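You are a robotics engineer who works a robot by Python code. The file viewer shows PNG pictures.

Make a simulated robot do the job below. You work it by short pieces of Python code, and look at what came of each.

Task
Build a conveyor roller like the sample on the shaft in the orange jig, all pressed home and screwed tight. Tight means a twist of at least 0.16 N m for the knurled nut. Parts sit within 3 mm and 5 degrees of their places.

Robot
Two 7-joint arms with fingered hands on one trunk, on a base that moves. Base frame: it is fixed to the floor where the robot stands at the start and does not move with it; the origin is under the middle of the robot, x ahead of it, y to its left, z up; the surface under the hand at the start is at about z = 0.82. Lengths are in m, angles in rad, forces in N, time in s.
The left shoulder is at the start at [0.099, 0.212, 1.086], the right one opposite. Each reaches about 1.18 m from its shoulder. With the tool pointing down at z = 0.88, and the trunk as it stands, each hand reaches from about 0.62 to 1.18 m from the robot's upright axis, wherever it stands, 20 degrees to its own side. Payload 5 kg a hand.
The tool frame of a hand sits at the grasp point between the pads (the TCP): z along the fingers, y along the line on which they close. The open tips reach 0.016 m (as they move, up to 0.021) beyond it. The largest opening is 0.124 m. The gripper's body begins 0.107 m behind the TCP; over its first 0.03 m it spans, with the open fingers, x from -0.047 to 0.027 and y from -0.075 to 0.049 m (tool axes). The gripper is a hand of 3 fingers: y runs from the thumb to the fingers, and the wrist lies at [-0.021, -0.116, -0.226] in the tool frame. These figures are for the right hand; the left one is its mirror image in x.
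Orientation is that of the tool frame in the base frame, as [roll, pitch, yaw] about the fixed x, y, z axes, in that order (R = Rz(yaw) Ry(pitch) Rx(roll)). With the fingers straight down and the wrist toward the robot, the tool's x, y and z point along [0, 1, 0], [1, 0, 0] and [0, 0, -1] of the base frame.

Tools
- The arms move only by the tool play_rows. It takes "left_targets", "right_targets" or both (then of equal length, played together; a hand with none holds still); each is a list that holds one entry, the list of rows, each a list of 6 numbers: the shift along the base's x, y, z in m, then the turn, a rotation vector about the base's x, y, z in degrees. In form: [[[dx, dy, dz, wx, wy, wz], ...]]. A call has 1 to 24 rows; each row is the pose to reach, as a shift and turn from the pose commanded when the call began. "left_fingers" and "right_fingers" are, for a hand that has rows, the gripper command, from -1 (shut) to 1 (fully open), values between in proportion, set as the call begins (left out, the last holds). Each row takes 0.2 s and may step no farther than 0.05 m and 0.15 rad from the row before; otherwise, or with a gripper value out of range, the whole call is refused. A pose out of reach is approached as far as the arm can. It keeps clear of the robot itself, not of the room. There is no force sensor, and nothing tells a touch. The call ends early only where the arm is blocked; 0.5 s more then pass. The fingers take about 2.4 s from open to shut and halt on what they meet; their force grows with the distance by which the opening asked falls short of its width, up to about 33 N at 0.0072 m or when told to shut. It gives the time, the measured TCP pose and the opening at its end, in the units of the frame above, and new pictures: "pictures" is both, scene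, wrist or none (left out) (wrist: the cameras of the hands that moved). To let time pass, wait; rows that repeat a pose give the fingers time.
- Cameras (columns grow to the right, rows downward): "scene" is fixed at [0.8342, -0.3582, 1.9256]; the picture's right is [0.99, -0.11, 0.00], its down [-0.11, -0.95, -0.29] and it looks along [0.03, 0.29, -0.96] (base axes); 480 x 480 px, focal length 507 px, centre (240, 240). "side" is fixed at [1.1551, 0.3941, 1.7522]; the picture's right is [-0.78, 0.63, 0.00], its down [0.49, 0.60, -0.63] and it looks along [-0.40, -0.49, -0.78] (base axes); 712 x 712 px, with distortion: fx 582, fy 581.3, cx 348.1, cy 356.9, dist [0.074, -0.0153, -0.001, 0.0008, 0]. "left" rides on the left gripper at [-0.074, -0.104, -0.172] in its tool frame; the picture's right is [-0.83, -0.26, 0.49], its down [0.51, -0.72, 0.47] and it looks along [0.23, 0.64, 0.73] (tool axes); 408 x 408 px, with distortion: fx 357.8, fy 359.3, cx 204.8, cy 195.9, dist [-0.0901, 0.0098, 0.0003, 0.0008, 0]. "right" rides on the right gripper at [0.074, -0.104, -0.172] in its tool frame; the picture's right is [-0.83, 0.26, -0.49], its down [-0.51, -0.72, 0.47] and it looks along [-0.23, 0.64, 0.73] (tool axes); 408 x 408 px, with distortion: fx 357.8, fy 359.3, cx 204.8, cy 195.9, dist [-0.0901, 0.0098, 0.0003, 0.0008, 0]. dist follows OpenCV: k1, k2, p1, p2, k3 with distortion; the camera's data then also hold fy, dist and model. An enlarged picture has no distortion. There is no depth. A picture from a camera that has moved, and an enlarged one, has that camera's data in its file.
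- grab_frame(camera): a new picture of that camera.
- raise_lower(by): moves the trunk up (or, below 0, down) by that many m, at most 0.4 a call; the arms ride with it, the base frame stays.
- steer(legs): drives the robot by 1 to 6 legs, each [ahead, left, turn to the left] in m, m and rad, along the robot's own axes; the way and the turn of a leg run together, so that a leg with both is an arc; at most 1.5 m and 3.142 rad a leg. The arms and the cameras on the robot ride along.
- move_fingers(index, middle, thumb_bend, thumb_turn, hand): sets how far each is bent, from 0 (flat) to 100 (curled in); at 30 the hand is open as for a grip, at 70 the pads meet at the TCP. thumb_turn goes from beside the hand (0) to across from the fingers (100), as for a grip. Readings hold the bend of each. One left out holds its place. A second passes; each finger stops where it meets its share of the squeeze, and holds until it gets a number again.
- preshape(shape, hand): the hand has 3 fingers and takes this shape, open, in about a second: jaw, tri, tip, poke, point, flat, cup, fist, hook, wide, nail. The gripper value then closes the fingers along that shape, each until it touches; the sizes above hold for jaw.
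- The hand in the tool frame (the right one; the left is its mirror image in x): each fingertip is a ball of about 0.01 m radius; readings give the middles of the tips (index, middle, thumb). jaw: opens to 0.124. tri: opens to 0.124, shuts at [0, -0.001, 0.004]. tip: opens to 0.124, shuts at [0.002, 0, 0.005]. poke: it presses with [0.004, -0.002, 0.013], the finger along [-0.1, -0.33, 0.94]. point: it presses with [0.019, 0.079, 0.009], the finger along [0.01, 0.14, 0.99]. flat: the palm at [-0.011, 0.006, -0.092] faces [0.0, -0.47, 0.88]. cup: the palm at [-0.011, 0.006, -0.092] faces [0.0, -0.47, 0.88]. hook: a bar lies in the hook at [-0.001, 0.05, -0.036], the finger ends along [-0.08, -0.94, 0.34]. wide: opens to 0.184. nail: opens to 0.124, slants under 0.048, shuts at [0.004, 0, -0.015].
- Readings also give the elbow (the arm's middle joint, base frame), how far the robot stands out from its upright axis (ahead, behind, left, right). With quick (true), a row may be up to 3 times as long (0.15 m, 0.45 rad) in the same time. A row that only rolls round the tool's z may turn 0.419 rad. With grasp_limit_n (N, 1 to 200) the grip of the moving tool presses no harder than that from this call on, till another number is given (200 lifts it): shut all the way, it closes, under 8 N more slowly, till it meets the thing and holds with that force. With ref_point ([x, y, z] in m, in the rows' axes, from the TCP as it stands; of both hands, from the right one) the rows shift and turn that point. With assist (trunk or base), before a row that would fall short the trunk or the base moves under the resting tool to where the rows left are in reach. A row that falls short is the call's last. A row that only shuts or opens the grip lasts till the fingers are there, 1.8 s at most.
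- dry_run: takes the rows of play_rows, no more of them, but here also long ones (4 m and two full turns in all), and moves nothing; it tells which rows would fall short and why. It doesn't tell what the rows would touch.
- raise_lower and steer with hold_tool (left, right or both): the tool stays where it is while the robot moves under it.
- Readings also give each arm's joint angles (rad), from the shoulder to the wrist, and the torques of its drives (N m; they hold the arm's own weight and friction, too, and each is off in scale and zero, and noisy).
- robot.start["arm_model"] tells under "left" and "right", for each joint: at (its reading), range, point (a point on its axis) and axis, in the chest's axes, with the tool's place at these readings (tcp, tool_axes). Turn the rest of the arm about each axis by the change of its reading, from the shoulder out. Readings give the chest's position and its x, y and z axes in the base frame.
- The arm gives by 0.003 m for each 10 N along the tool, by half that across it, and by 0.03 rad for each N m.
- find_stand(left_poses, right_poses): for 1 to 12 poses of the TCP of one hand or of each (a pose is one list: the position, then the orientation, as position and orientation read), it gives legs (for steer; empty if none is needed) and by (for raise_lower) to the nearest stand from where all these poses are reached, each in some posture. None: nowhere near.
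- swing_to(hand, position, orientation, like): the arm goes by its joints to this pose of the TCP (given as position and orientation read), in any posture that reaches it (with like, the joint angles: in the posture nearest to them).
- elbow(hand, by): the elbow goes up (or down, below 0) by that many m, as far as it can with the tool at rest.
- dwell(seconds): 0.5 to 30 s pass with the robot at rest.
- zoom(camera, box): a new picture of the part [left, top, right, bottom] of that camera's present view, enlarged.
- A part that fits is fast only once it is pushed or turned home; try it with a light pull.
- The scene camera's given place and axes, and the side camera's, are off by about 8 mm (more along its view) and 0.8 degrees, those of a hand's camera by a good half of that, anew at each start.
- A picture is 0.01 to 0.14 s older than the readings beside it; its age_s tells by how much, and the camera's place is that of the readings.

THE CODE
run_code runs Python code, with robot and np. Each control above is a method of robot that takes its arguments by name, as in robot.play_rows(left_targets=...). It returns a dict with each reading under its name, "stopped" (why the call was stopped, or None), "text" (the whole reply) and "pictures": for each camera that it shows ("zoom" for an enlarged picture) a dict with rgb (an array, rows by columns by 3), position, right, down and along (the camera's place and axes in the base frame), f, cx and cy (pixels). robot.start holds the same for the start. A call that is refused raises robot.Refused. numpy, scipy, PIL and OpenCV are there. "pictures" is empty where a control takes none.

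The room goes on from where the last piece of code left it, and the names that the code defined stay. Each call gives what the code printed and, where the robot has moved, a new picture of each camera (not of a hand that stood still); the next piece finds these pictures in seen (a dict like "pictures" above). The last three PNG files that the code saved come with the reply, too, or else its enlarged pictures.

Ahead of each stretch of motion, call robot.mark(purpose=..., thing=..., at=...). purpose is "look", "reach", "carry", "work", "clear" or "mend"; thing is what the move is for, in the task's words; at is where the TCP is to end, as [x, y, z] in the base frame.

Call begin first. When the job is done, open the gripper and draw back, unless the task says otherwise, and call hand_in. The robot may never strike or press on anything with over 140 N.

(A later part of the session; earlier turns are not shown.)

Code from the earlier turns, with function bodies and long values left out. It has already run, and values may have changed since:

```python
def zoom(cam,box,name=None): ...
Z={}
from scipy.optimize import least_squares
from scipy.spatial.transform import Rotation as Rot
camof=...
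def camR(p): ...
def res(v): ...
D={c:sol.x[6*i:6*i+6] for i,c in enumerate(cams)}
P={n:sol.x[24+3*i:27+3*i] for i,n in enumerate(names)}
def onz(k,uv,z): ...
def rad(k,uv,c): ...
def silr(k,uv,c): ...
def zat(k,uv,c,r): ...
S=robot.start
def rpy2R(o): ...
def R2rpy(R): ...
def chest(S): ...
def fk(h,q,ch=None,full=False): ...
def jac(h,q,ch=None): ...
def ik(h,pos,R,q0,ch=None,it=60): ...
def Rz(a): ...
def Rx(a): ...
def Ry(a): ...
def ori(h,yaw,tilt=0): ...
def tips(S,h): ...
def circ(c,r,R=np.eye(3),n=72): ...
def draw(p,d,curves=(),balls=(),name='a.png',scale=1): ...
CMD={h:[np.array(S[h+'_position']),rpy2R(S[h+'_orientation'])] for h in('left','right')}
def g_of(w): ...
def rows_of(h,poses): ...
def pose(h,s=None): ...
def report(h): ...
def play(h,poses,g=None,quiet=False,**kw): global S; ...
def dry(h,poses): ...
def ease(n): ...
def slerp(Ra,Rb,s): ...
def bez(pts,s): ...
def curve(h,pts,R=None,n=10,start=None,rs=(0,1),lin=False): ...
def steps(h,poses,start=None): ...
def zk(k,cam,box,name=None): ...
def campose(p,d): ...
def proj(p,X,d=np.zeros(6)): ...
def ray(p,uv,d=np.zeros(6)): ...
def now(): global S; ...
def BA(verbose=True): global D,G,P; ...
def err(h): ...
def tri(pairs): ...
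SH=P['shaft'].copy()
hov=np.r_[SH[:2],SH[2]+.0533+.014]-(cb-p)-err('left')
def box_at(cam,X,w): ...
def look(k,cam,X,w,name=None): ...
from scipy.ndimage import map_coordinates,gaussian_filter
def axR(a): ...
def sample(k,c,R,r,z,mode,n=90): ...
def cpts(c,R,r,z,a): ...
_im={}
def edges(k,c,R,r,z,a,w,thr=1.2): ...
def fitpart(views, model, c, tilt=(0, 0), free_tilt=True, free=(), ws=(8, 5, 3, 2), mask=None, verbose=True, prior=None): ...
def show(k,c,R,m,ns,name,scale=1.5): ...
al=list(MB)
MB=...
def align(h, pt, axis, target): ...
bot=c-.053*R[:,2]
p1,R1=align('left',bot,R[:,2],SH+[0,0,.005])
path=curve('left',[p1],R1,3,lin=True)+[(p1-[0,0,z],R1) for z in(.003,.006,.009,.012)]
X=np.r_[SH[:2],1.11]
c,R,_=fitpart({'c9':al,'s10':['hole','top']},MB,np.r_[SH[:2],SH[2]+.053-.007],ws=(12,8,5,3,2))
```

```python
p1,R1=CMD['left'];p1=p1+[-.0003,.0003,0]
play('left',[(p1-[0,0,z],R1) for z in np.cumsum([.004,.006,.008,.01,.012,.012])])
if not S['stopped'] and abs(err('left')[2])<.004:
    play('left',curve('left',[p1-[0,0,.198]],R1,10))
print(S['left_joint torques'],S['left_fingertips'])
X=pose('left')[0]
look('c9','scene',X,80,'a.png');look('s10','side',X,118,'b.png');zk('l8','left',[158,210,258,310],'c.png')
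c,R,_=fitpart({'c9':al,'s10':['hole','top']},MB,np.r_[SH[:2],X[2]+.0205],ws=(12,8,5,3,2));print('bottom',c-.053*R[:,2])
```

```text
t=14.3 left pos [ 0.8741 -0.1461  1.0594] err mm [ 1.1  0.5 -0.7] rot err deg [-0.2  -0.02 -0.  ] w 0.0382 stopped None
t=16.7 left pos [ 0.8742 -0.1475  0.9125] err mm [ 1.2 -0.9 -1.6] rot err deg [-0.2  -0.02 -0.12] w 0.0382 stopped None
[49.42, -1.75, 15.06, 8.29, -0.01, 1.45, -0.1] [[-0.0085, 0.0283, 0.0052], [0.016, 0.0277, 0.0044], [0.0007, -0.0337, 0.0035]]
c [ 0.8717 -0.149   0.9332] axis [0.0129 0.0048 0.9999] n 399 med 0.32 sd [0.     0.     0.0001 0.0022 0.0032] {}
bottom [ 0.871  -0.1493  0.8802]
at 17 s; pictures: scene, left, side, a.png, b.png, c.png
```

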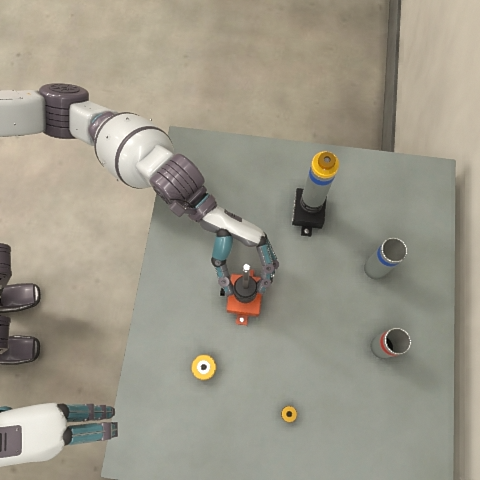

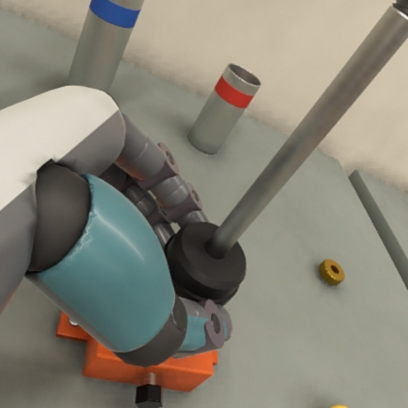

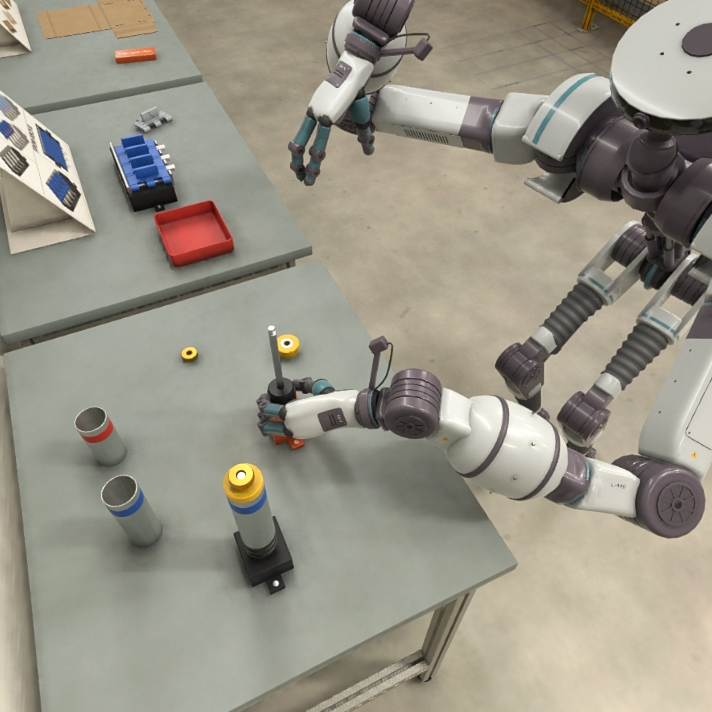

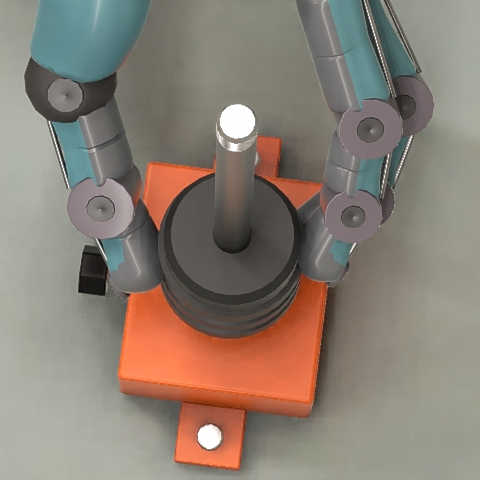

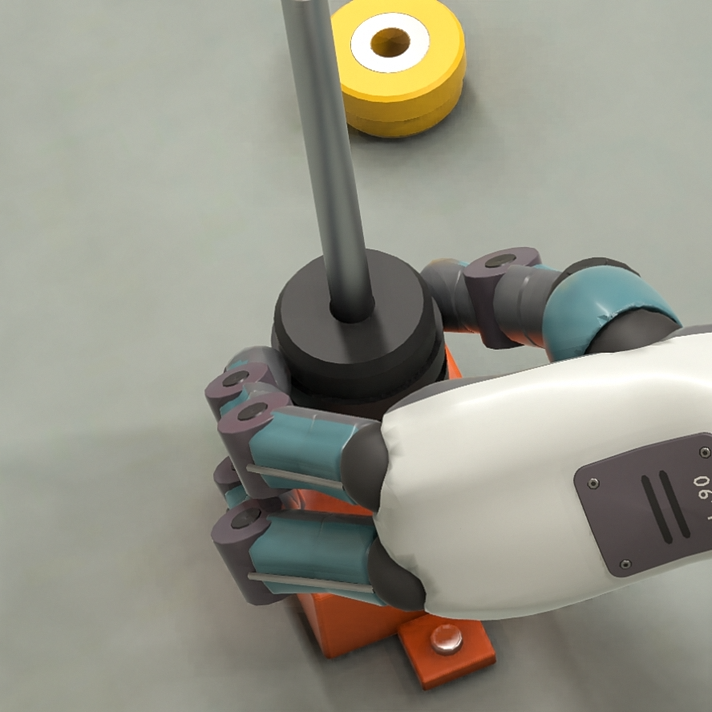

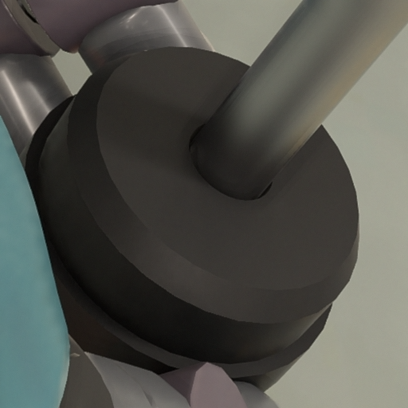

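```python
def force(h,ref,s=None):
    s=s or S;J=jac(h,s[h+'_joint angles'],chest(s))[:3]
    dt=np.array(s[h+'_joint torques'])-np.array(ref[h+'_joint torques']);w=1/np.array([2,1.5,1,1,.3,.3,.2])
    return np.linalg.lstsq(J.T*w[:,None],dt*w,rcond=None)[0].round(1)
ref=S;p1,R1=CMD['left']
robot.mark(purpose='work',thing='black end cap',at=[.874,-.147,.901])
play('left',[(p1-[0,0,z],R1) for z in(.004,.008,.011,.013,.015,.0165)])
print(force('left',ref),S['left_joint torques'],S['left_fingertips'])
X=pose('left')[0]
look('c9','scene',X,80,'a.png');look('s10','side',X,118,'b.png');zk('l8','left',[158,210,258,310],'c.png')
c,R,_=fitpart({'c9':al,'s10':['hole','top']},MB,np.r_[SH[:2],X[2]+.021],ws=(12,8,5,3,2));print('bottom',c-.053*R[:,2])
```

```text
t=18.1 left pos [ 0.8732 -0.1467  0.9019] err mm [ 0.2 -0.1  4.3] rot err deg [-0.43 -0.38 -0.26] w 0.0382 stopped None
[-2.6  2.1 -9.6] [40.38, 1.35, 9.8, 5.54, -0.27, -1.03, -0.51] [[-0.0085, 0.0283, 0.0052], [0.016, 0.0277, 0.0044], [-0.0009, -0.034, 0.0047]]
c [ 0.8718 -0.1494  0.9234] axis [ 0.0142 -0.001   0.9999] n 393 med 0.31 sd [0.     0.     0.0001 0.0021 0.0032] {}
bottom [ 0.871  -0.1493  0.8704]
at 18 s; pictures: scene, left, side, a.png, b.png, c.png
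```

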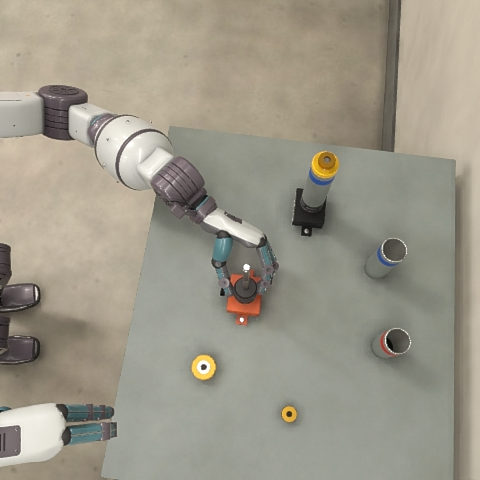

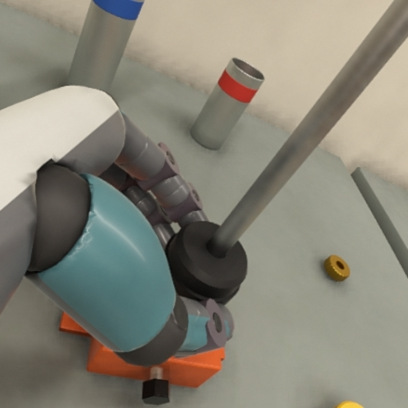

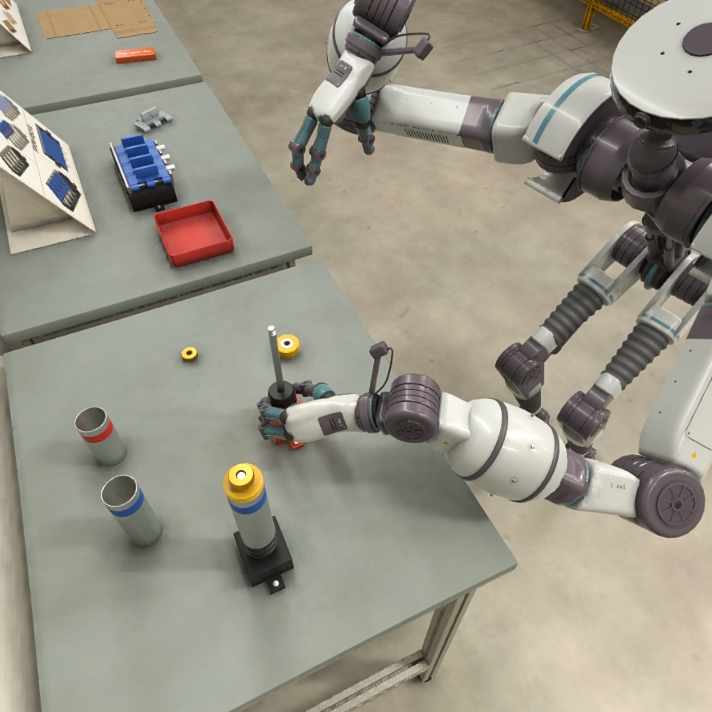

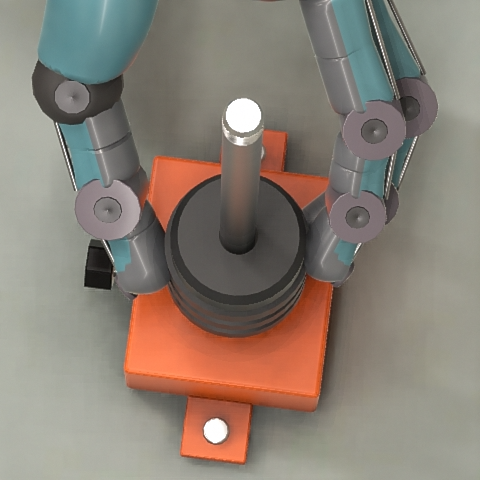

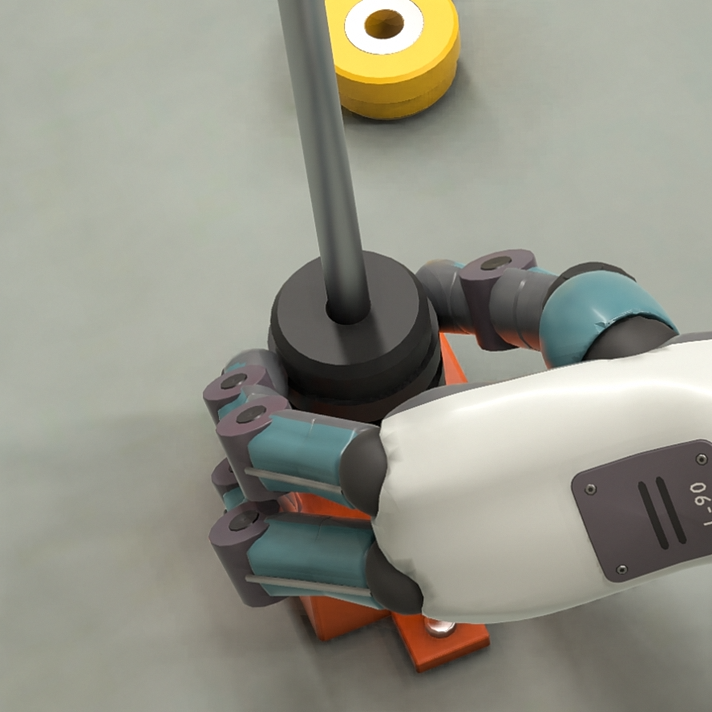

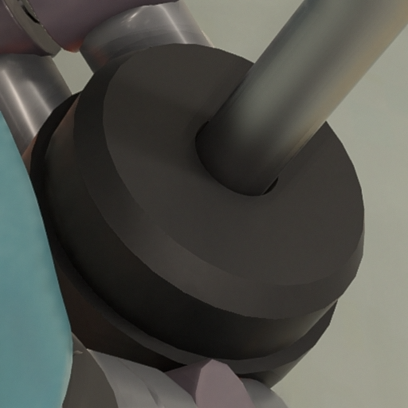

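```python
MC={'top':[.0097,0,'all']}
cc,_,m=fitpart({'c1':['top'],'s2':['top'],'r3':['top']},MC,P['collar'],free_tilt=False,free=[('top',0)],ws=(4,3,2))
show('s2',cc,np.eye(3),m,['top'],'a.png',1)
MS={'hole':[.0065,0,'all'],'ntop':[.015,0,'all'],'ych':[.025,-.0175,'front'],'ybot':[.025,-.028,'front'],'b1':[.025,-.043,'front'],'b2':[.025,-.062,'front'],'tb':[.025,-.179,'front'],'bot':[.025,-.218,'front']}
ns=list(MS)
cs,_,MS=fitpart({'s1':ns,'c2':ns,'s3':ns,'l2':['tb','bot']},MS,P['snut'],free_tilt=False,free=[('hole',0),('ntop',0)]+[(n,1) for n in ns[2:]],ws=(5,3,2,2))
print({n:round(cs[2]+MS[n][1],4) for n in ns})
show('s1',cs,np.eye(3),MS,ns,'b.png',1);show('c2',cs,np.eye(3),MS,ns,'c.png')
```

```text
c [ 0.8713 -0.1488  0.8695] axis [0. 0. 1.] n 210 med 0.38 sd [0.0001 0.0001 0.0001 0.1    0.1   ] {('top', 0): np.float64(0.0098)}
c [1.0409 0.0362 1.0871] axis [0. 0. 1.] n 1066 med 0.43 sd [0.     0.     0.0001 0.1    0.1   ] {('hole', 0): np.float64(0.0063), ('ntop', 0): np.float64(0.015), ('ych', 1): np.float64(-0.0169), ('ybot', 1): np.float64(-0.0272), ('b1', 1): np.float64(-0.0414), ('b2', 1): np.float64(-0.0616), ('tb', 1): np.float64(-0.1774), ('bot', 1): np.float64(-0.2162)}
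{'hole': np.float64(1.0871), 'ntop': np.float64(1.0871), 'ych': np.float64(1.0702), 'ybot': np.float64(1.06), 'b1': np.float64(1.0458), 'b2': np.float64(1.0256), 'tb': np.float64(0.9097), 'bot': np.float64(0.8709)}
at 18 s; pictures: a.png, b.png, c.png
```

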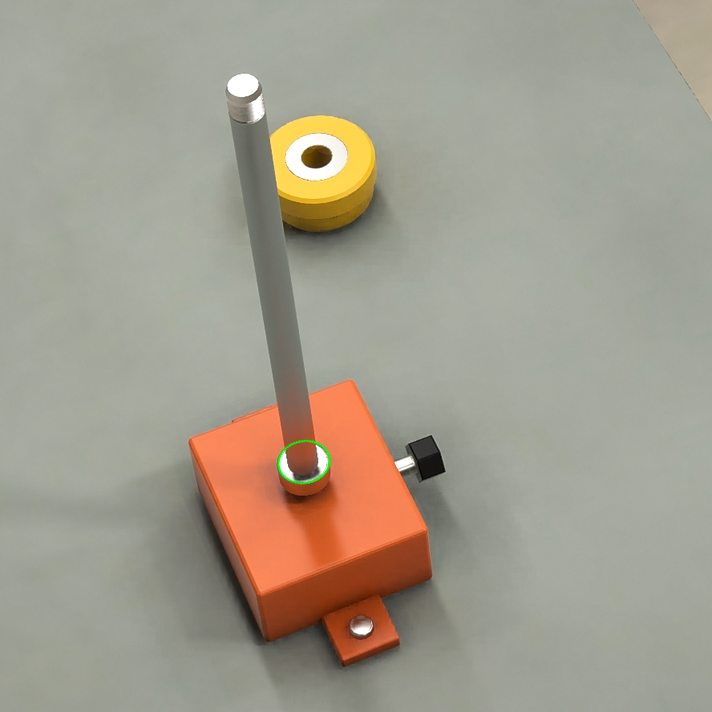

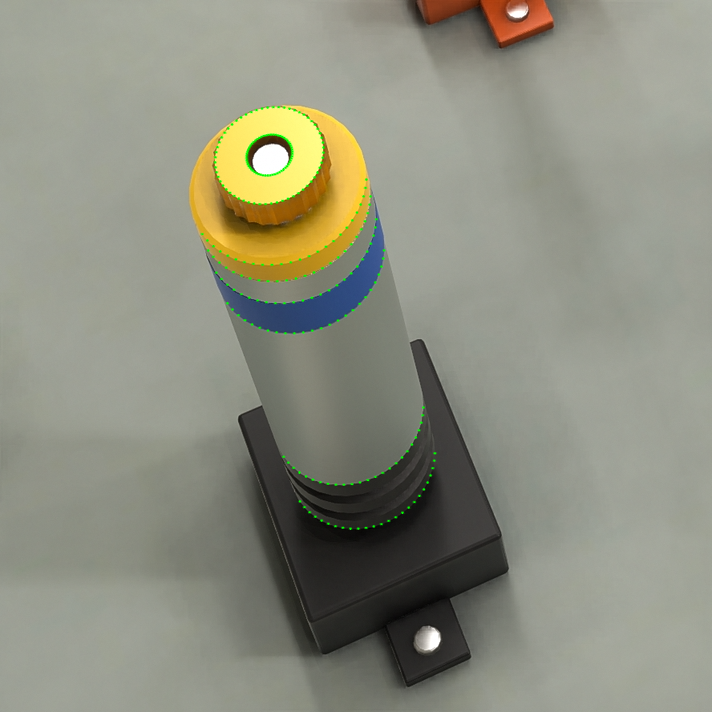

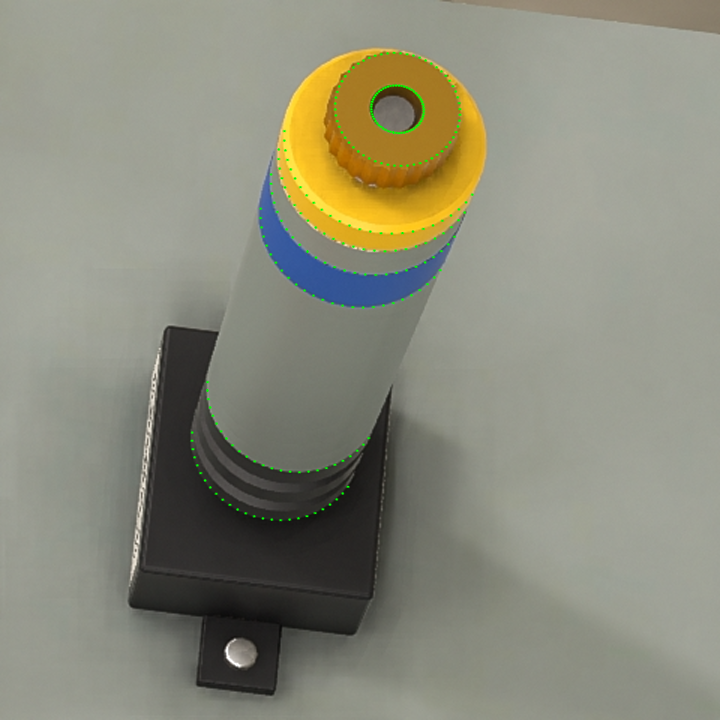

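```python
p1,R1=CMD['left']
play('left',[(p1-[0,0,z],R1) for z in(.002,.004,.006)])
print(force('left',ref),S['left_joint torques'],S['left_fingertips'])
X=pose('left')[0]
look('c9','scene',X,80);look('s10','side',X,118)
c,R,_=fitpart({'c9':al,'s10':['hole','top']},MB,c,ws=(8,5,3,2));print('bottom',c-.053*R[:,2])
MT={'out':[.025,0,'back'],'in':[.0233,0,'all'],'b1':[.025,-.0142,'front'],'b2':[.025,-.0343,'front'],'bot':[.025,-.15,'front']}
ct,_,MT=fitpart({'c4':list(MT),'s5':list(MT)},MT,P['blue'],free_tilt=False,free=[('out',0),('in',0),('b1',1),('b2',1),('bot',1)],ws=(4,3,2))
show('c4',ct,np.eye(3),MT,list(MT),'a.png')
def segd(a,b,c,d):
    t=np.linspace(0,1,40)[:,None];A=a+t*(b-a);B=c+t*(d-c);return np.linalg.norm(A[:,None]-B[None],axis=2).min()
for tilt in(60,70):
  for yaw in(0,-10,-20,-30,-40):
    q=S['right_joint angles'];print('tilt',tilt,'yaw',yaw)
    for pos in([1.17,-.116,.94],[1.12,-.116,1.2],[.8715,-.149,1.22],[.8715,-.149,1.025]):
        q,e=ik('right',np.array(pos),ori('right',yaw,tilt),q);pts=fk('right',q,full=True)[2]
        print('  ',q.round(2),round(e,4),'elbow',pts[3].round(2),'wrist',pts[5].round(2),'to shaft',segd(pts[4],pts[5],SH,SH-[0,0,.2]).round(3))
```

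```text
t=19.0 left pos [ 0.8737 -0.146   0.9003] err mm [0.7 0.6 8.7] rot err deg [-0.6  -0.78 -0.32] w 0.0386 stopped None
[ -1.5   0.4 -18.8] [33.36, 2.6, 4.58, 1.88, -0.54, -3.0, -0.74] [[-0.008, 0.0283, 0.0051], [0.0156, 0.0279, 0.0041], [-0.0011, -0.0339, 0.0021]]
c [ 0.8716 -0.1494  0.9234] axis [ 0.011  -0.0016  0.9999] n 399 med 0.27 sd [0.     0.     0.0001 0.0022 0.0033] {}
bottom [ 0.871  -0.1493  0.8704]
c [ 1.1696 -0.1163  0.9691] axis [0. 0. 1.] n 488 med 0.27 sd [0.     0.     0.0001 0.1    0.1   ] {('out', 0): np.float64(0.0234), ('in', 0): np.float64(0.0235), ('b1', 1): np.float64(-0.0137), ('b2', 1): np.float64(-0.0338), ('bot', 1): np.float64(-0.1495)}
tilt 60 yaw 0
   [ 1.96  0.19 -0.5   0.43 -1.65  0.97 -2.87] 0.0708 elbow [ 0.56 -0.29  1.  ] wrist [ 1.01 -0.3   1.03] to shaft 0.149
   [ 2.28  0.21 -0.6   0.36 -1.65  1.15 -2.79] 0.0183 elbow [ 0.56 -0.29  1.15] wrist [ 0.99 -0.31  1.29] to shaft 0.22
   [ 1.91  0.69 -0.55  1.54 -1.66  1.23 -2.11] 0.0002 elbow [ 0.47 -0.5   1.01] wrist [ 0.76 -0.36  1.31] to shaft 0.33
   [ 1.58  0.75 -0.54  1.66 -1.69  1.01 -2.22] 0.0 elbow [ 0.41 -0.52  0.9 ] wrist [ 0.76 -0.35  1.12] to shaft 0.239
tilt 60 yaw -10
   [ 2.09  0.11 -0.41  0.11 -1.72  0.83 -3.  ] 0.0105 elbow [ 0.57 -0.25  1.07] wrist [ 1.01 -0.29  1.03] to shaft 0.135
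   [ 2.42  0.09  0.57  0.03 -2.86  1.05 -2.86] 0.0149 elbow [ 0.55 -0.27  1.22] wrist [ 0.99 -0.3   1.3 ] to shaft 0.226
   [ 2.54  0.18  0.55  0.03 -2.86  1.56 -2.87] 0.1877 elbow [ 0.53 -0.32  1.27] wrist [ 0.94 -0.38  1.4 ] to shaft 0.333
   [ 2.28  0.19  0.66  0.03 -2.86  1.49 -3.  ] 0.2214 elbow [ 0.56 -0.32  1.15] wrist [ 1.   -0.4   1.17] to shaft 0.226
tilt 60 yaw -20
   [ 1.87  0.2  -0.44  0.63 -2.08  0.76 -2.52] 0.0001 elbow [ 0.55 -0.29  0.96] wrist [ 0.99 -0.27  1.03] to shaft 0.131
   [ 2.09  0.26 -0.48  0.83 -2.18  1.06 -2.21] 0.0 elbow [ 0.56 -0.32  1.07] wrist [ 0.94 -0.27  1.29] to shaft 0.197
   [ 1.8   0.58 -0.38  1.75 -2.16  1.4  -1.75] 0.0 elbow [ 0.48 -0.46  0.96] wrist [ 0.69 -0.3   1.31] to shaft 0.325
   [ 1.43  0.63 -0.36  1.87 -2.25  1.15 -1.79] 0.0 elbow [ 0.4  -0.48  0.84] wrist [ 0.69 -0.3   1.12] to shaft 0.239
tilt 60 yaw -30
   [ 1.8   0.23 -0.49  0.82 -2.39  0.73 -2.1 ] 0.0 elbow [ 0.54 -0.3   0.93] wrist [ 0.97 -0.24  1.03] to shaft 0.104
   [ 2.04  0.26 -0.48  0.98 -2.42  1.08 -1.94] 0.0002 elbow [ 0.56 -0.32  1.04] wrist [ 0.92 -0.24  1.29] to shaft 0.182
   [ 1.78  0.54 -0.37  1.83 -2.36  1.5  -1.6 ] 0.0001 elbow [ 0.49 -0.44  0.95] wrist [ 0.67 -0.27  1.31] to shaft 0.321
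   [ 1.41  0.59 -0.36  1.95 -2.48  1.24 -1.6 ] 0.0 elbow [ 0.41 -0.47  0.82] wrist [ 0.67 -0.27  1.12] to shaft 0.239
tilt 60 yaw -40
   [ 1.76  0.22 -0.53  0.93 -2.7   0.77 -1.73] 0.0 elbow [ 0.53 -0.3   0.91] wrist [ 0.95 -0.2   1.03] to shaft 0.07
   [ 2.01  0.24 -0.49  1.07 -2.65  1.14 -1.71] 0.0002 elbow [ 0.56 -0.31  1.03] wrist [ 0.9  -0.2   1.29] to shaft 0.166
   [ 1.78  0.48 -0.38  1.89 -2.57  1.61 -1.48] 0.0001 elbow [ 0.5  -0.42  0.94] wrist [ 0.65 -0.23  1.31] to shaft 0.314
   [ 1.41  0.54 -0.39  2.01 -2.7   1.36 -1.44] 0.0 elbow [ 0.41 -0.45  0.81] wrist [ 0.65 -0.23  1.12] to shaft 0.239
tilt 70 yaw 0
   [ 1.94  0.17 -0.27  0.35 -1.71  0.94 -3.  ] 0.0437 elbow [ 0.56 -0.28  1.  ] wrist [ 1.   -0.32  1.  ] to shaft 0.163
   [ 2.23  0.19 -0.37  0.35 -1.7   1.12 -2.8 ] 0.0107 elbow [ 0.57 -0.29  1.13] wrist [ 0.99 -0.33  1.25] to shaft 0.208
   [ 1.76  0.58 -0.32  1.56 -1.72  1.25 -2.08] 0.0 elbow [ 0.48 -0.46  0.94] wrist [ 0.76 -0.37  1.28] to shaft 0.313
   [ 1.42  0.59 -0.28  1.65 -1.72  1.07 -2.26] 0.0 elbow [ 0.41 -0.47  0.83] wrist [ 0.76 -0.37  1.08] to shaft 0.248
tilt 70 yaw -10
   [ 1.97  0.17 -0.42  0.3  -1.57  0.8  -3.  ] 0.0089 elbow [ 0.57 -0.28  1.01] wrist [ 1.01 -0.31  1.  ] to shaft 0.154
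   [ 2.12  0.29 -0.56  0.66 -1.73  0.96 -2.47] 0.0 elbow [ 0.56 -0.33  1.08] wrist [ 0.97 -0.31  1.26] to shaft 0.208
   [ 1.8   0.73 -0.51  1.69 -1.81  1.06 -1.82] 0.0 elbow [ 0.45 -0.52  0.97] wrist [ 0.72 -0.34  1.28] to shaft 0.314
   [ 1.47  0.78 -0.51  1.78 -1.86  0.81 -1.94] 0.0 elbow [ 0.38 -0.54  0.87] wrist [ 0.72 -0.34  1.08] to shaft 0.248
tilt 70 yaw -20
   [ 1.82  0.19 -0.36  0.63 -1.92  0.69 -2.61] 0.0002 elbow [ 0.55 -0.29  0.94] wrist [ 0.99 -0.28  1.  ] to shaft 0.139
   [ 2.01  0.28 -0.44  0.9  -2.1   0.95 -2.16] 0.0 elbow [ 0.56 -0.33  1.03] wrist [ 0.94 -0.28  1.26] to shaft 0.186
   [ 1.71  0.6  -0.34  1.8  -2.14  1.23 -1.67] 0.0002 elbow [ 0.47 -0.47  0.93] wrist [ 0.69 -0.32  1.28] to shaft 0.314
   [ 1.34  0.63 -0.32  1.88 -2.22  0.98 -1.75] 0.0 elbow [ 0.38 -0.48  0.81] wrist [ 0.69 -0.32  1.08] to shaft 0.248
tilt 70 yaw -30
   [ 1.73  0.22 -0.43  0.84 -2.28  0.6  -2.14] 0.0 elbow [ 0.53 -0.3   0.9 ] wrist [ 0.96 -0.25  1.  ] to shaft 0.112
   [ 1.95  0.27 -0.42  1.05 -2.4   0.96 -1.88] 0.0 elbow [ 0.56 -0.33  1.  ] wrist [ 0.91 -0.25  1.26] to shaft 0.167
   [ 1.68  0.53 -0.31  1.88 -2.39  1.35 -1.53] 0.0001 elbow [ 0.48 -0.44  0.91] wrist [ 0.66 -0.28  1.28] to shaft 0.312
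   [ 1.31  0.56 -0.3   1.97 -2.5   1.08 -1.56] 0.0 elbow [ 0.38 -0.46  0.79] wrist [ 0.66 -0.28  1.08] to shaft 0.248
tilt 70 yaw -40
   [ 1.68  0.21 -0.45  0.96 -2.7   0.61 -1.71] 0.0 elbow [ 0.52 -0.3   0.88] wrist [ 0.94 -0.21  1.  ] to shaft 0.075
   [ 1.91  0.24 -0.41  1.15 -2.68  1.01 -1.65] 0.0002 elbow [ 0.56 -0.31  0.99] wrist [ 0.89 -0.21  1.26] to shaft 0.146
   [ 1.67  0.45 -0.3   1.94 -2.63  1.48 -1.43] 0.0 elbow [ 0.49 -0.41  0.9 ] wrist [ 0.64 -0.24  1.28] to shaft 0.307
   [ 1.29  0.49 -0.3   2.03 -2.76  1.2  -1.42] 0.0 elbow [ 0.39 -0.43  0.77] wrist [ 0.64 -0.24  1.08] to shaft 0.248
at 19 s; pictures: scene, side, a.png
```

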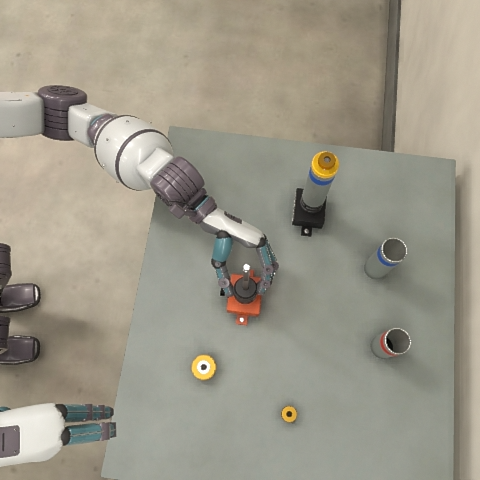

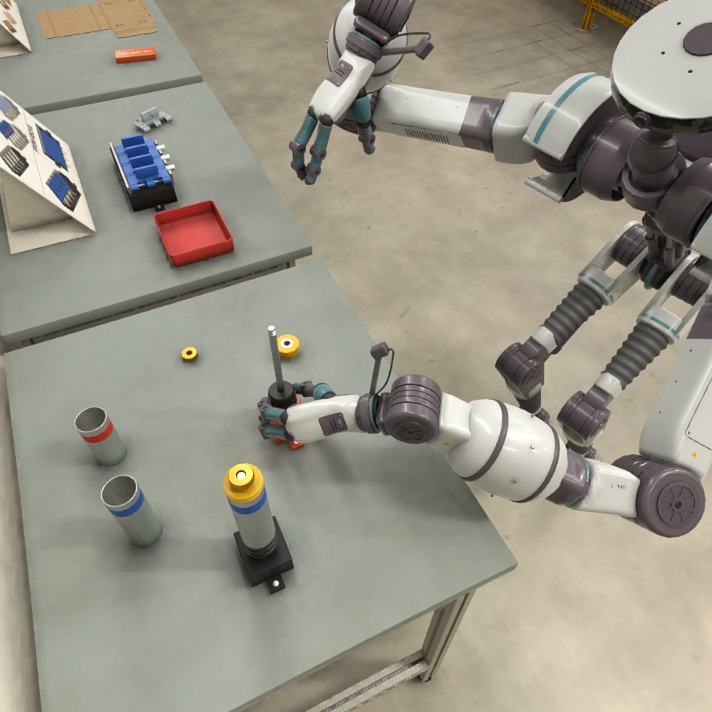

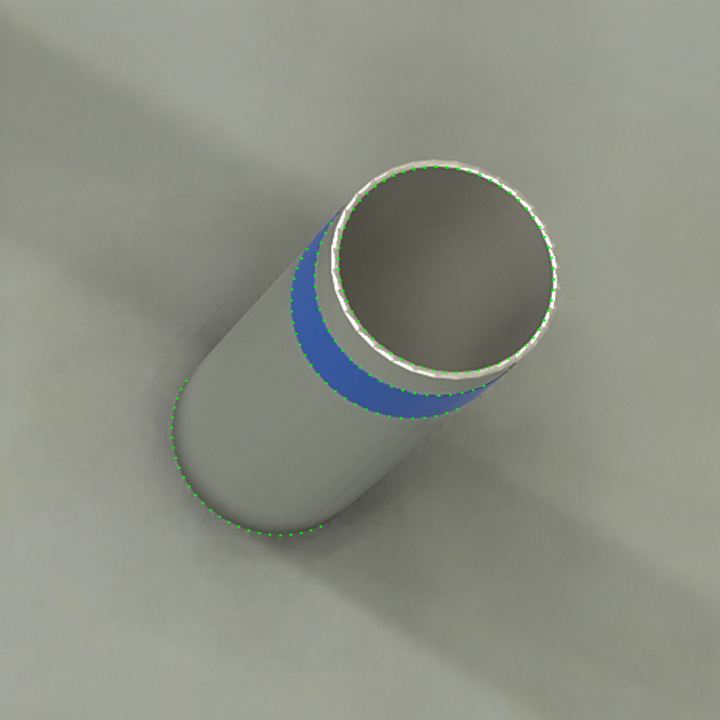

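```python
p1,R1=CMD['left'];park=np.array([.745,.05,1.03])
robot.mark(purpose='clear',thing='black end cap',at=park.tolist())
a=p1+[0,0,.0085]
path=[(p1+[0,0,z],R1) for z in(.004,.0075,.0085)]+curve('left',[a+[0,.09,.02],park+[.04,-.02,-.04],park],R1,10,start=(a,R1));steps('left',path)
play('left',path,g=g_of(.085))
Rt=ori('right',-22,60)
gt=np.r_[ct[:2],.939]+Rz(-22)@np.array([.002,-.0025,0]);pre=gt-.055*Rt[:,2]
path=curve('right',[[.9,-.38,1.14],[1.11,-.27,1.05],pre],Rt,20,rs=(0,.85));steps('right',path)
for q in path:print(q[0])
r=dry('right',path+[(gt,Rt),(gt+[-.03,-.005,.15],Rt),(np.array([1.0,-.14,1.23]),Rt),(np.array([.87,-.15,1.02]),Rt)])
```

```text
max step 0.0384 0.0
t=21.9 left pos [0.7443 0.0511 1.0282] err mm [-0.7  1.1 -1.8] rot err deg [-0.2  -0.11  0.03] w 0.0834 stopped None
max step 0.0475 0.0910754257589208
[ 0.5823 -0.3682  1.1393]
[ 0.6012 -0.3686  1.1391]
[ 0.6258 -0.3687  1.1385]
[ 0.6555 -0.3682  1.1374]
[ 0.6899 -0.3668  1.1353]
[ 0.7284 -0.3639  1.1322]
[ 0.77   -0.3594  1.1276]
[ 0.8139 -0.3527  1.1213]
[ 0.8589 -0.3437  1.1132]
[ 0.9039 -0.3322  1.1031]
[ 0.9477 -0.3182  1.0912]
[ 0.9891 -0.3018  1.0775]
[ 1.0271 -0.2834  1.0623]
[ 1.0605 -0.2636  1.0462]
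[ 1.0888 -0.243   1.0296]
[ 1.1115 -0.2228  1.0133]
[ 1.1287 -0.2037  0.9982]
[ 1.1406 -0.1869  0.9849]
[ 1.1483 -0.1733  0.9742]
[ 1.1527 -0.1635  0.9665]
every row is in reach
right fingertips at the last pose, as now bent (base frame): [[0.939, -0.17, 1.026], [0.935, -0.181, 1.004], [0.804, -0.122, 1.019]]
at 22 s; pictures: scene, left, side
```

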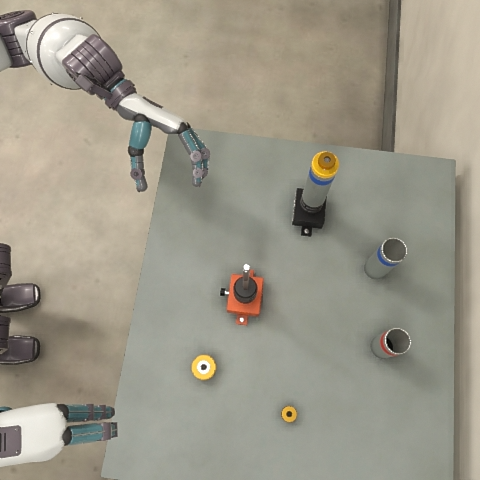

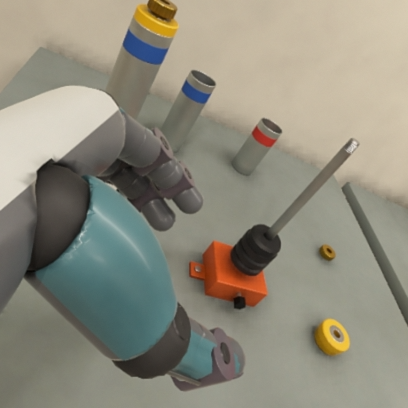

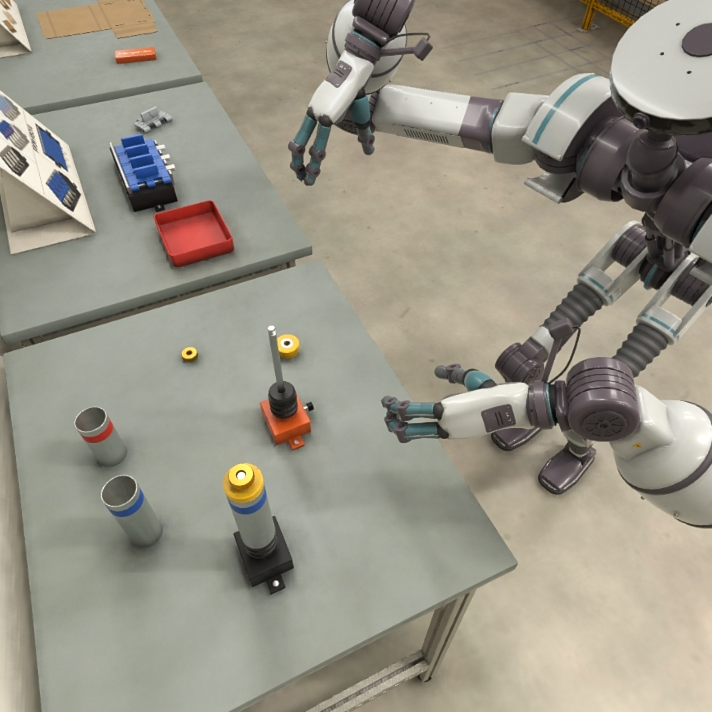

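```python
robot.mark(purpose='reach',thing='blue-banded tube',at=gt.tolist())
play('right',path,g=g_of(.09))
print(S['right_joint angles'],S['right_elbow'],S['chest position'],S['right_fingertips'])
X=ct-[0,.02,.02]
p=look('c10','scene',X,80);draw(p,D['scene'],balls=tips(S,'right'),name='a.png',scale=1.5)
p=look('s11','side',X,118);draw(p,D['side'],balls=tips(S,'right'),name='b.png')
p=look('r5','right',ct,140);draw(p,D['right'],[circ(ct,.0235)],balls=tips(S,'right'),name='c.png',scale=1.5)
```

```text
t=26.4 right pos [ 1.1522 -0.1642  0.9676] err mm [-0.5 -0.7  1.1] rot err deg [-0.05 -0.09  0.12] w 0.0921 stopped None
[1.85, 0.333, -0.564, 0.803, -2.032, 0.784, -2.358] [0.5412, -0.348, 0.9564] [0.0821, -0.0001, 1.096] [[0.0081, 0.0543, 0.0049], [-0.0154, 0.056, 0.0051], [-0.0006, -0.055, 0.0031]]
at 26 s; pictures: scene, right, side, a.png, b.png, c.png
```

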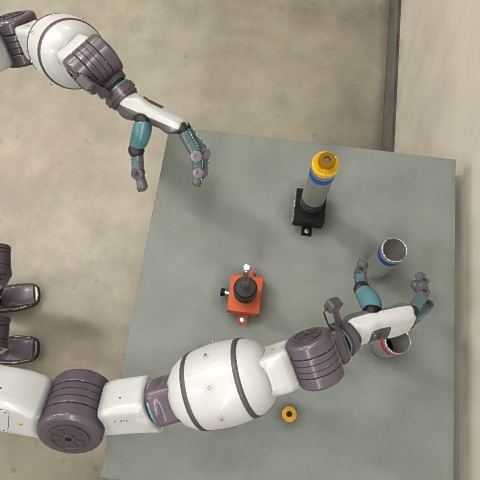

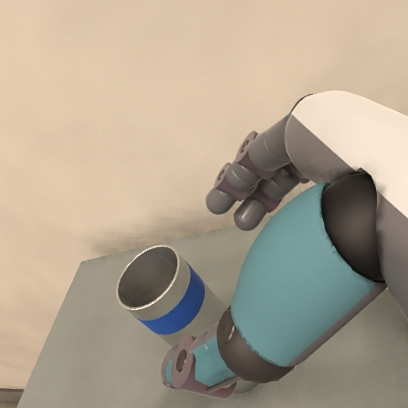

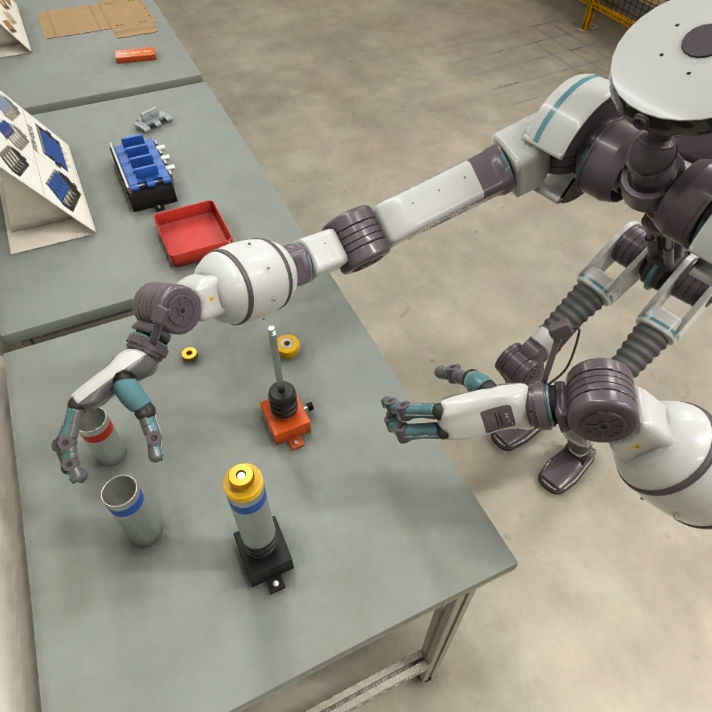

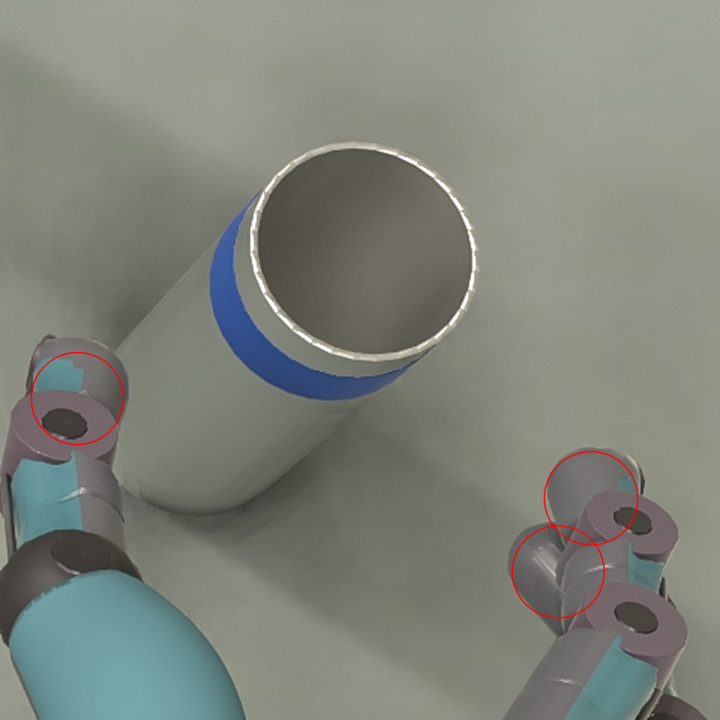

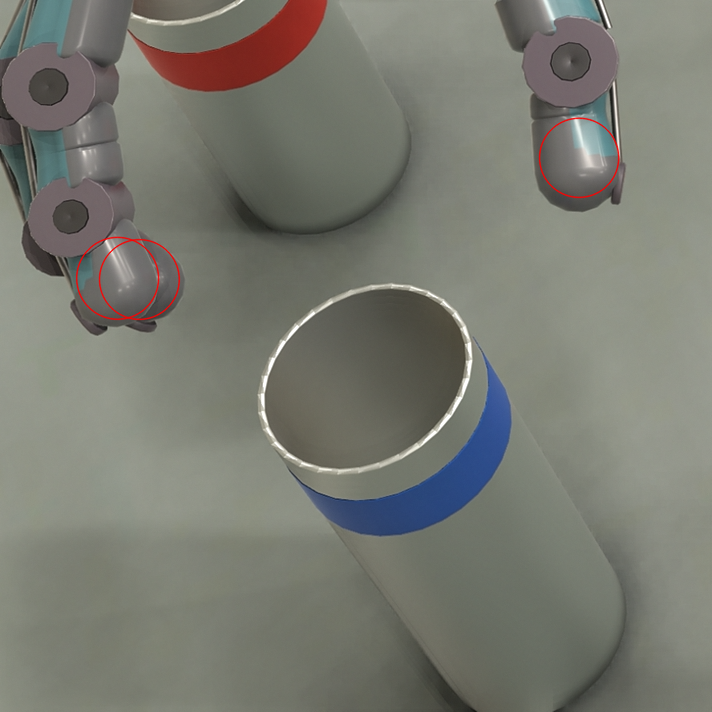

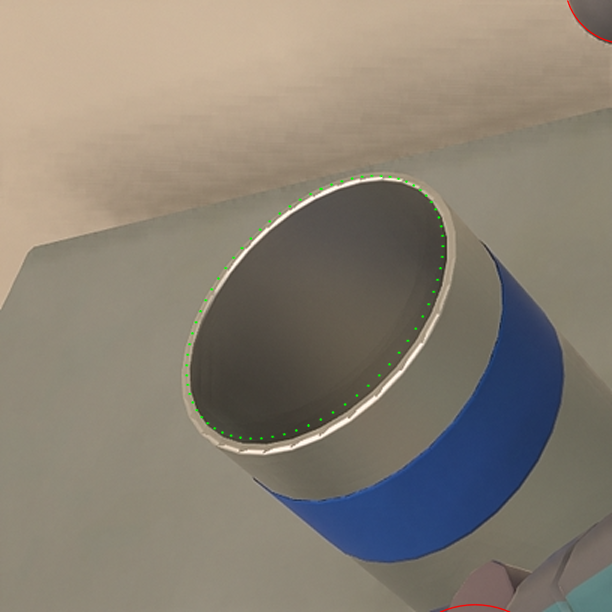

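```python
gt=np.r_[ct[:2],.937]+Rz(-22)@np.array([.0005,-.003,0])
play('right',curve('right',[gt-err('right')],Rt,5))
play('right',[CMD['right']]*2,g=-1)
print(S['right_fingertips'],S['right_joint torques'])
X=ct-[0,0,.05]
look('c11','scene',X,80,'a.png');look('s12','side',X,118,'b.png');look('r6','right',ct,130,'c.png')
mt=['in','b1','b2','bot']
c,R,_=fitpart({'c11':mt,'s12':mt},MT,ct,ws=(8,5,3,2));print('bottom',c-.15*R[:,2])
```

```text
t=27.9 right pos [ 1.1683 -0.1186  0.9364] err mm [-1.1  0.   0.5] rot err deg [-0.03 -0.04 -0.07] w 0.0921 stopped None
t=30.7 right pos [ 1.1696 -0.12    0.9361] err mm [ 0.2 -1.4  0.2] rot err deg [ 0.   -0.11  0.18] w 0.0386 stopped None
[[0.0077, 0.0282, 0.0051], [-0.0156, 0.0299, 0.0042], [-0.0002, -0.0347, 0.004]] [52.89, 1.86, 6.68, 14.28, 0.94, -1.74, -0.09]
c [ 1.1677 -0.116   0.9694] axis [-0.0162  0.0115  0.9998] n 366 med 0.46 sd [0.     0.     0.0001 0.0008 0.0009] {}
bottom [ 1.1701 -0.1177  0.8195]
at 31 s; pictures: scene, right, side, a.png, b.png, c.png
```

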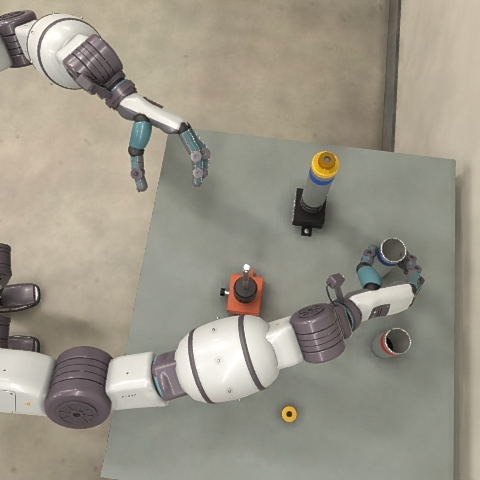

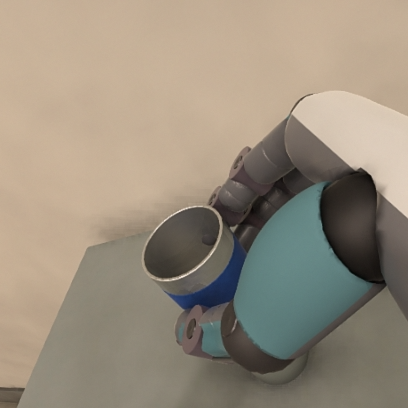

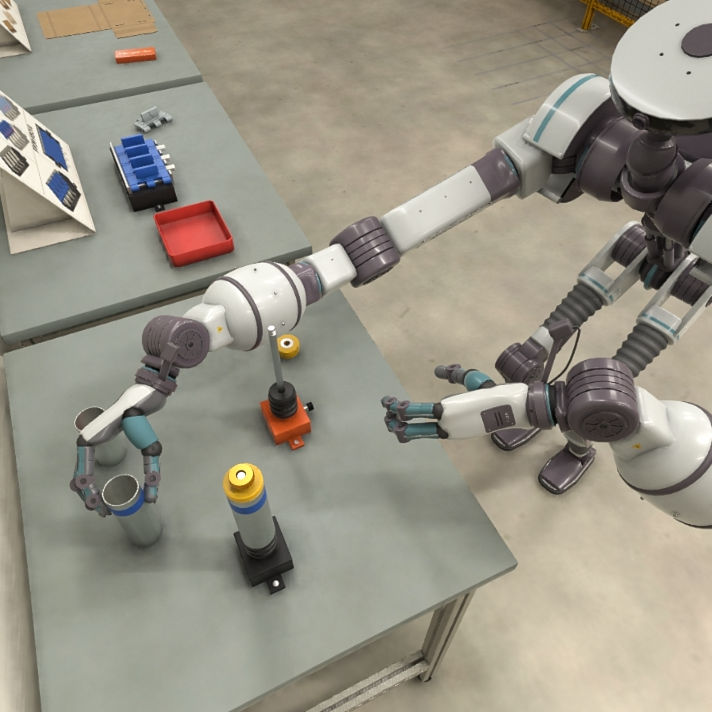

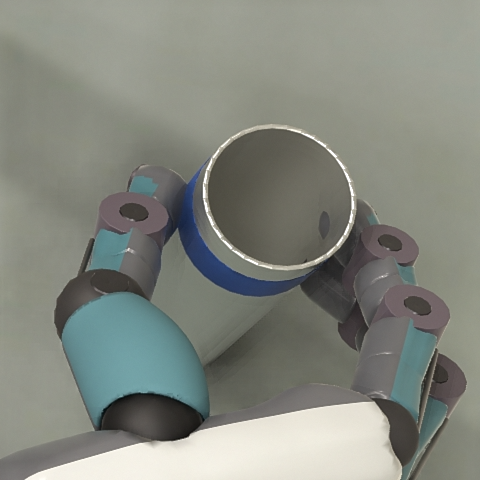

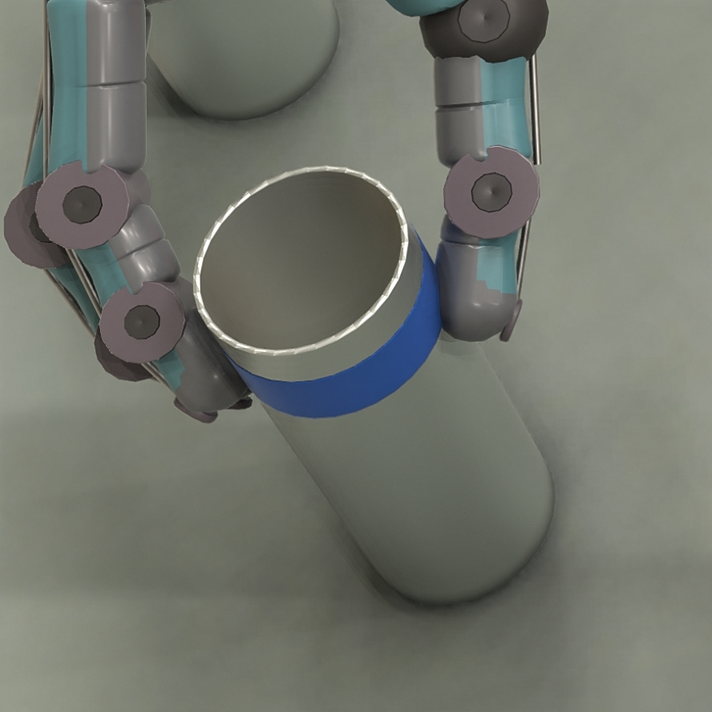

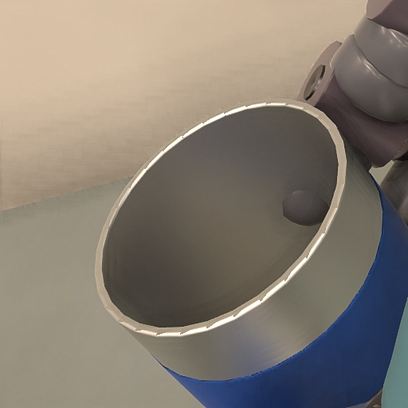

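```python
AX=np.array([.8714,-.1492])
bot=c-.15*R[:,2];pt,Rt1=align('right',bot,R[:,2],np.r_[AX,1.098])
p0=CMD['right'][0]
path=curve('right',[p0+[0,0,.22],[1.03,-.14,1.29],pt+[0,0,.06],pt],Rt1,20,rs=(.15,.9));steps('right',path)
for q in path: print(q[0],'tube foot',q[0][2]-.117)
r=dry('right',path)
if 'every row' in r['text']:
    robot.mark(purpose='carry',thing='blue-banded tube',at=[float(pt[0]),float(pt[1]),1.026])
    play('right',path)
    print(S['right_fingertips'],S['right_joint angles'])
    X=np.r_[AX,1.18]
    look('c11','scene',X,100,'a.png');look('s12','side',X,140,'b.png');look('l9','left',X-[0,0,.09],150,'c.png')
    c,R,_=fitpart({'c11':mt[:3],'s12':mt},MT,np.r_[AX,1.248],ws=(16,12,8,5,3,2));print('bottom',c-.15*R[:,2])
    show('s12',c,R,MT,mt,'b.png',1)
```

```text
max step 0.036 0.0018452963822916412
[ 1.1693 -0.1186  0.9459] tube foot 0.8288606946926154
[ 1.1688 -0.1187  0.9602] tube foot 0.8432024829370942
[ 1.1674 -0.1189  0.9787] tube foot 0.8617287441840585
[ 1.1646 -0.1193  1.0011] tube foot 0.8840925853809922
[ 1.1598 -0.12    1.0268] tube foot 0.9097773116417345
[ 1.1524 -0.1211  1.0551] tube foot 0.9380796026097298
[ 1.1418 -0.1225  1.0851] tube foot 0.9681019881220811
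[ 1.1274 -0.1245  1.1158] tube foot 0.9987640026479792
[ 1.1092 -0.1268  1.1458] tube foot 1.0288481394300606
[ 1.0871 -0.1296  1.1741] tube foot 1.0570747848096902
[ 1.0616 -0.1327  1.1992] tube foot 1.0822166173079133
[ 1.0334 -0.1359  1.2202] tube foot 1.1032162058569743
[ 1.0038 -0.1391  1.2363] tube foot 1.1192848350464513
[ 0.9739 -0.1422  1.2469] tube foot 1.1299468577260743
[ 0.9452 -0.1451  1.252 ] tube foot 1.1350352679611655
[ 0.9193 -0.1475  1.2516] tube foot 1.1346280574056737
[ 0.8976 -0.1494  1.246 ] tube foot 1.1290299601850036
[ 0.8821 -0.1507  1.2361] tube foot 1.1190534736166478
[ 0.8743 -0.1513  1.2242] tube foot 1.1071587360905333
[ 0.8726 -0.1514  1.2144] tube foot 1.097391471421484
every row is in reach
right fingertips at the last pose, as now bent (base frame): [[0.902, -0.155, 1.219], [0.899, -0.167, 1.198], [0.843, -0.136, 1.213]]
t=35.2 right pos [ 0.871  -0.1521  1.2149] err mm [-1.6 -0.7  0.5] rot err deg [-0.11 -0.18  0.26] w 0.0376 stopped None
[[0.0077, 0.0282, 0.0051], [-0.0158, 0.0289, 0.004], [-0.0002, -0.0347, 0.004]] [1.831, 0.661, -0.476, 1.773, -2.122, 1.335, -1.653]
c [ 0.8703 -0.1509  1.2484] axis [-0.0097 -0.0428  0.999 ] n 361 med 0.41 sd [0.0001 0.     0.0001 0.0008 0.0008] {}
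bottom [ 0.8718 -0.1445  1.0986]
at 35 s; pictures: scene, right, side, a.png, c.png, b.png
```

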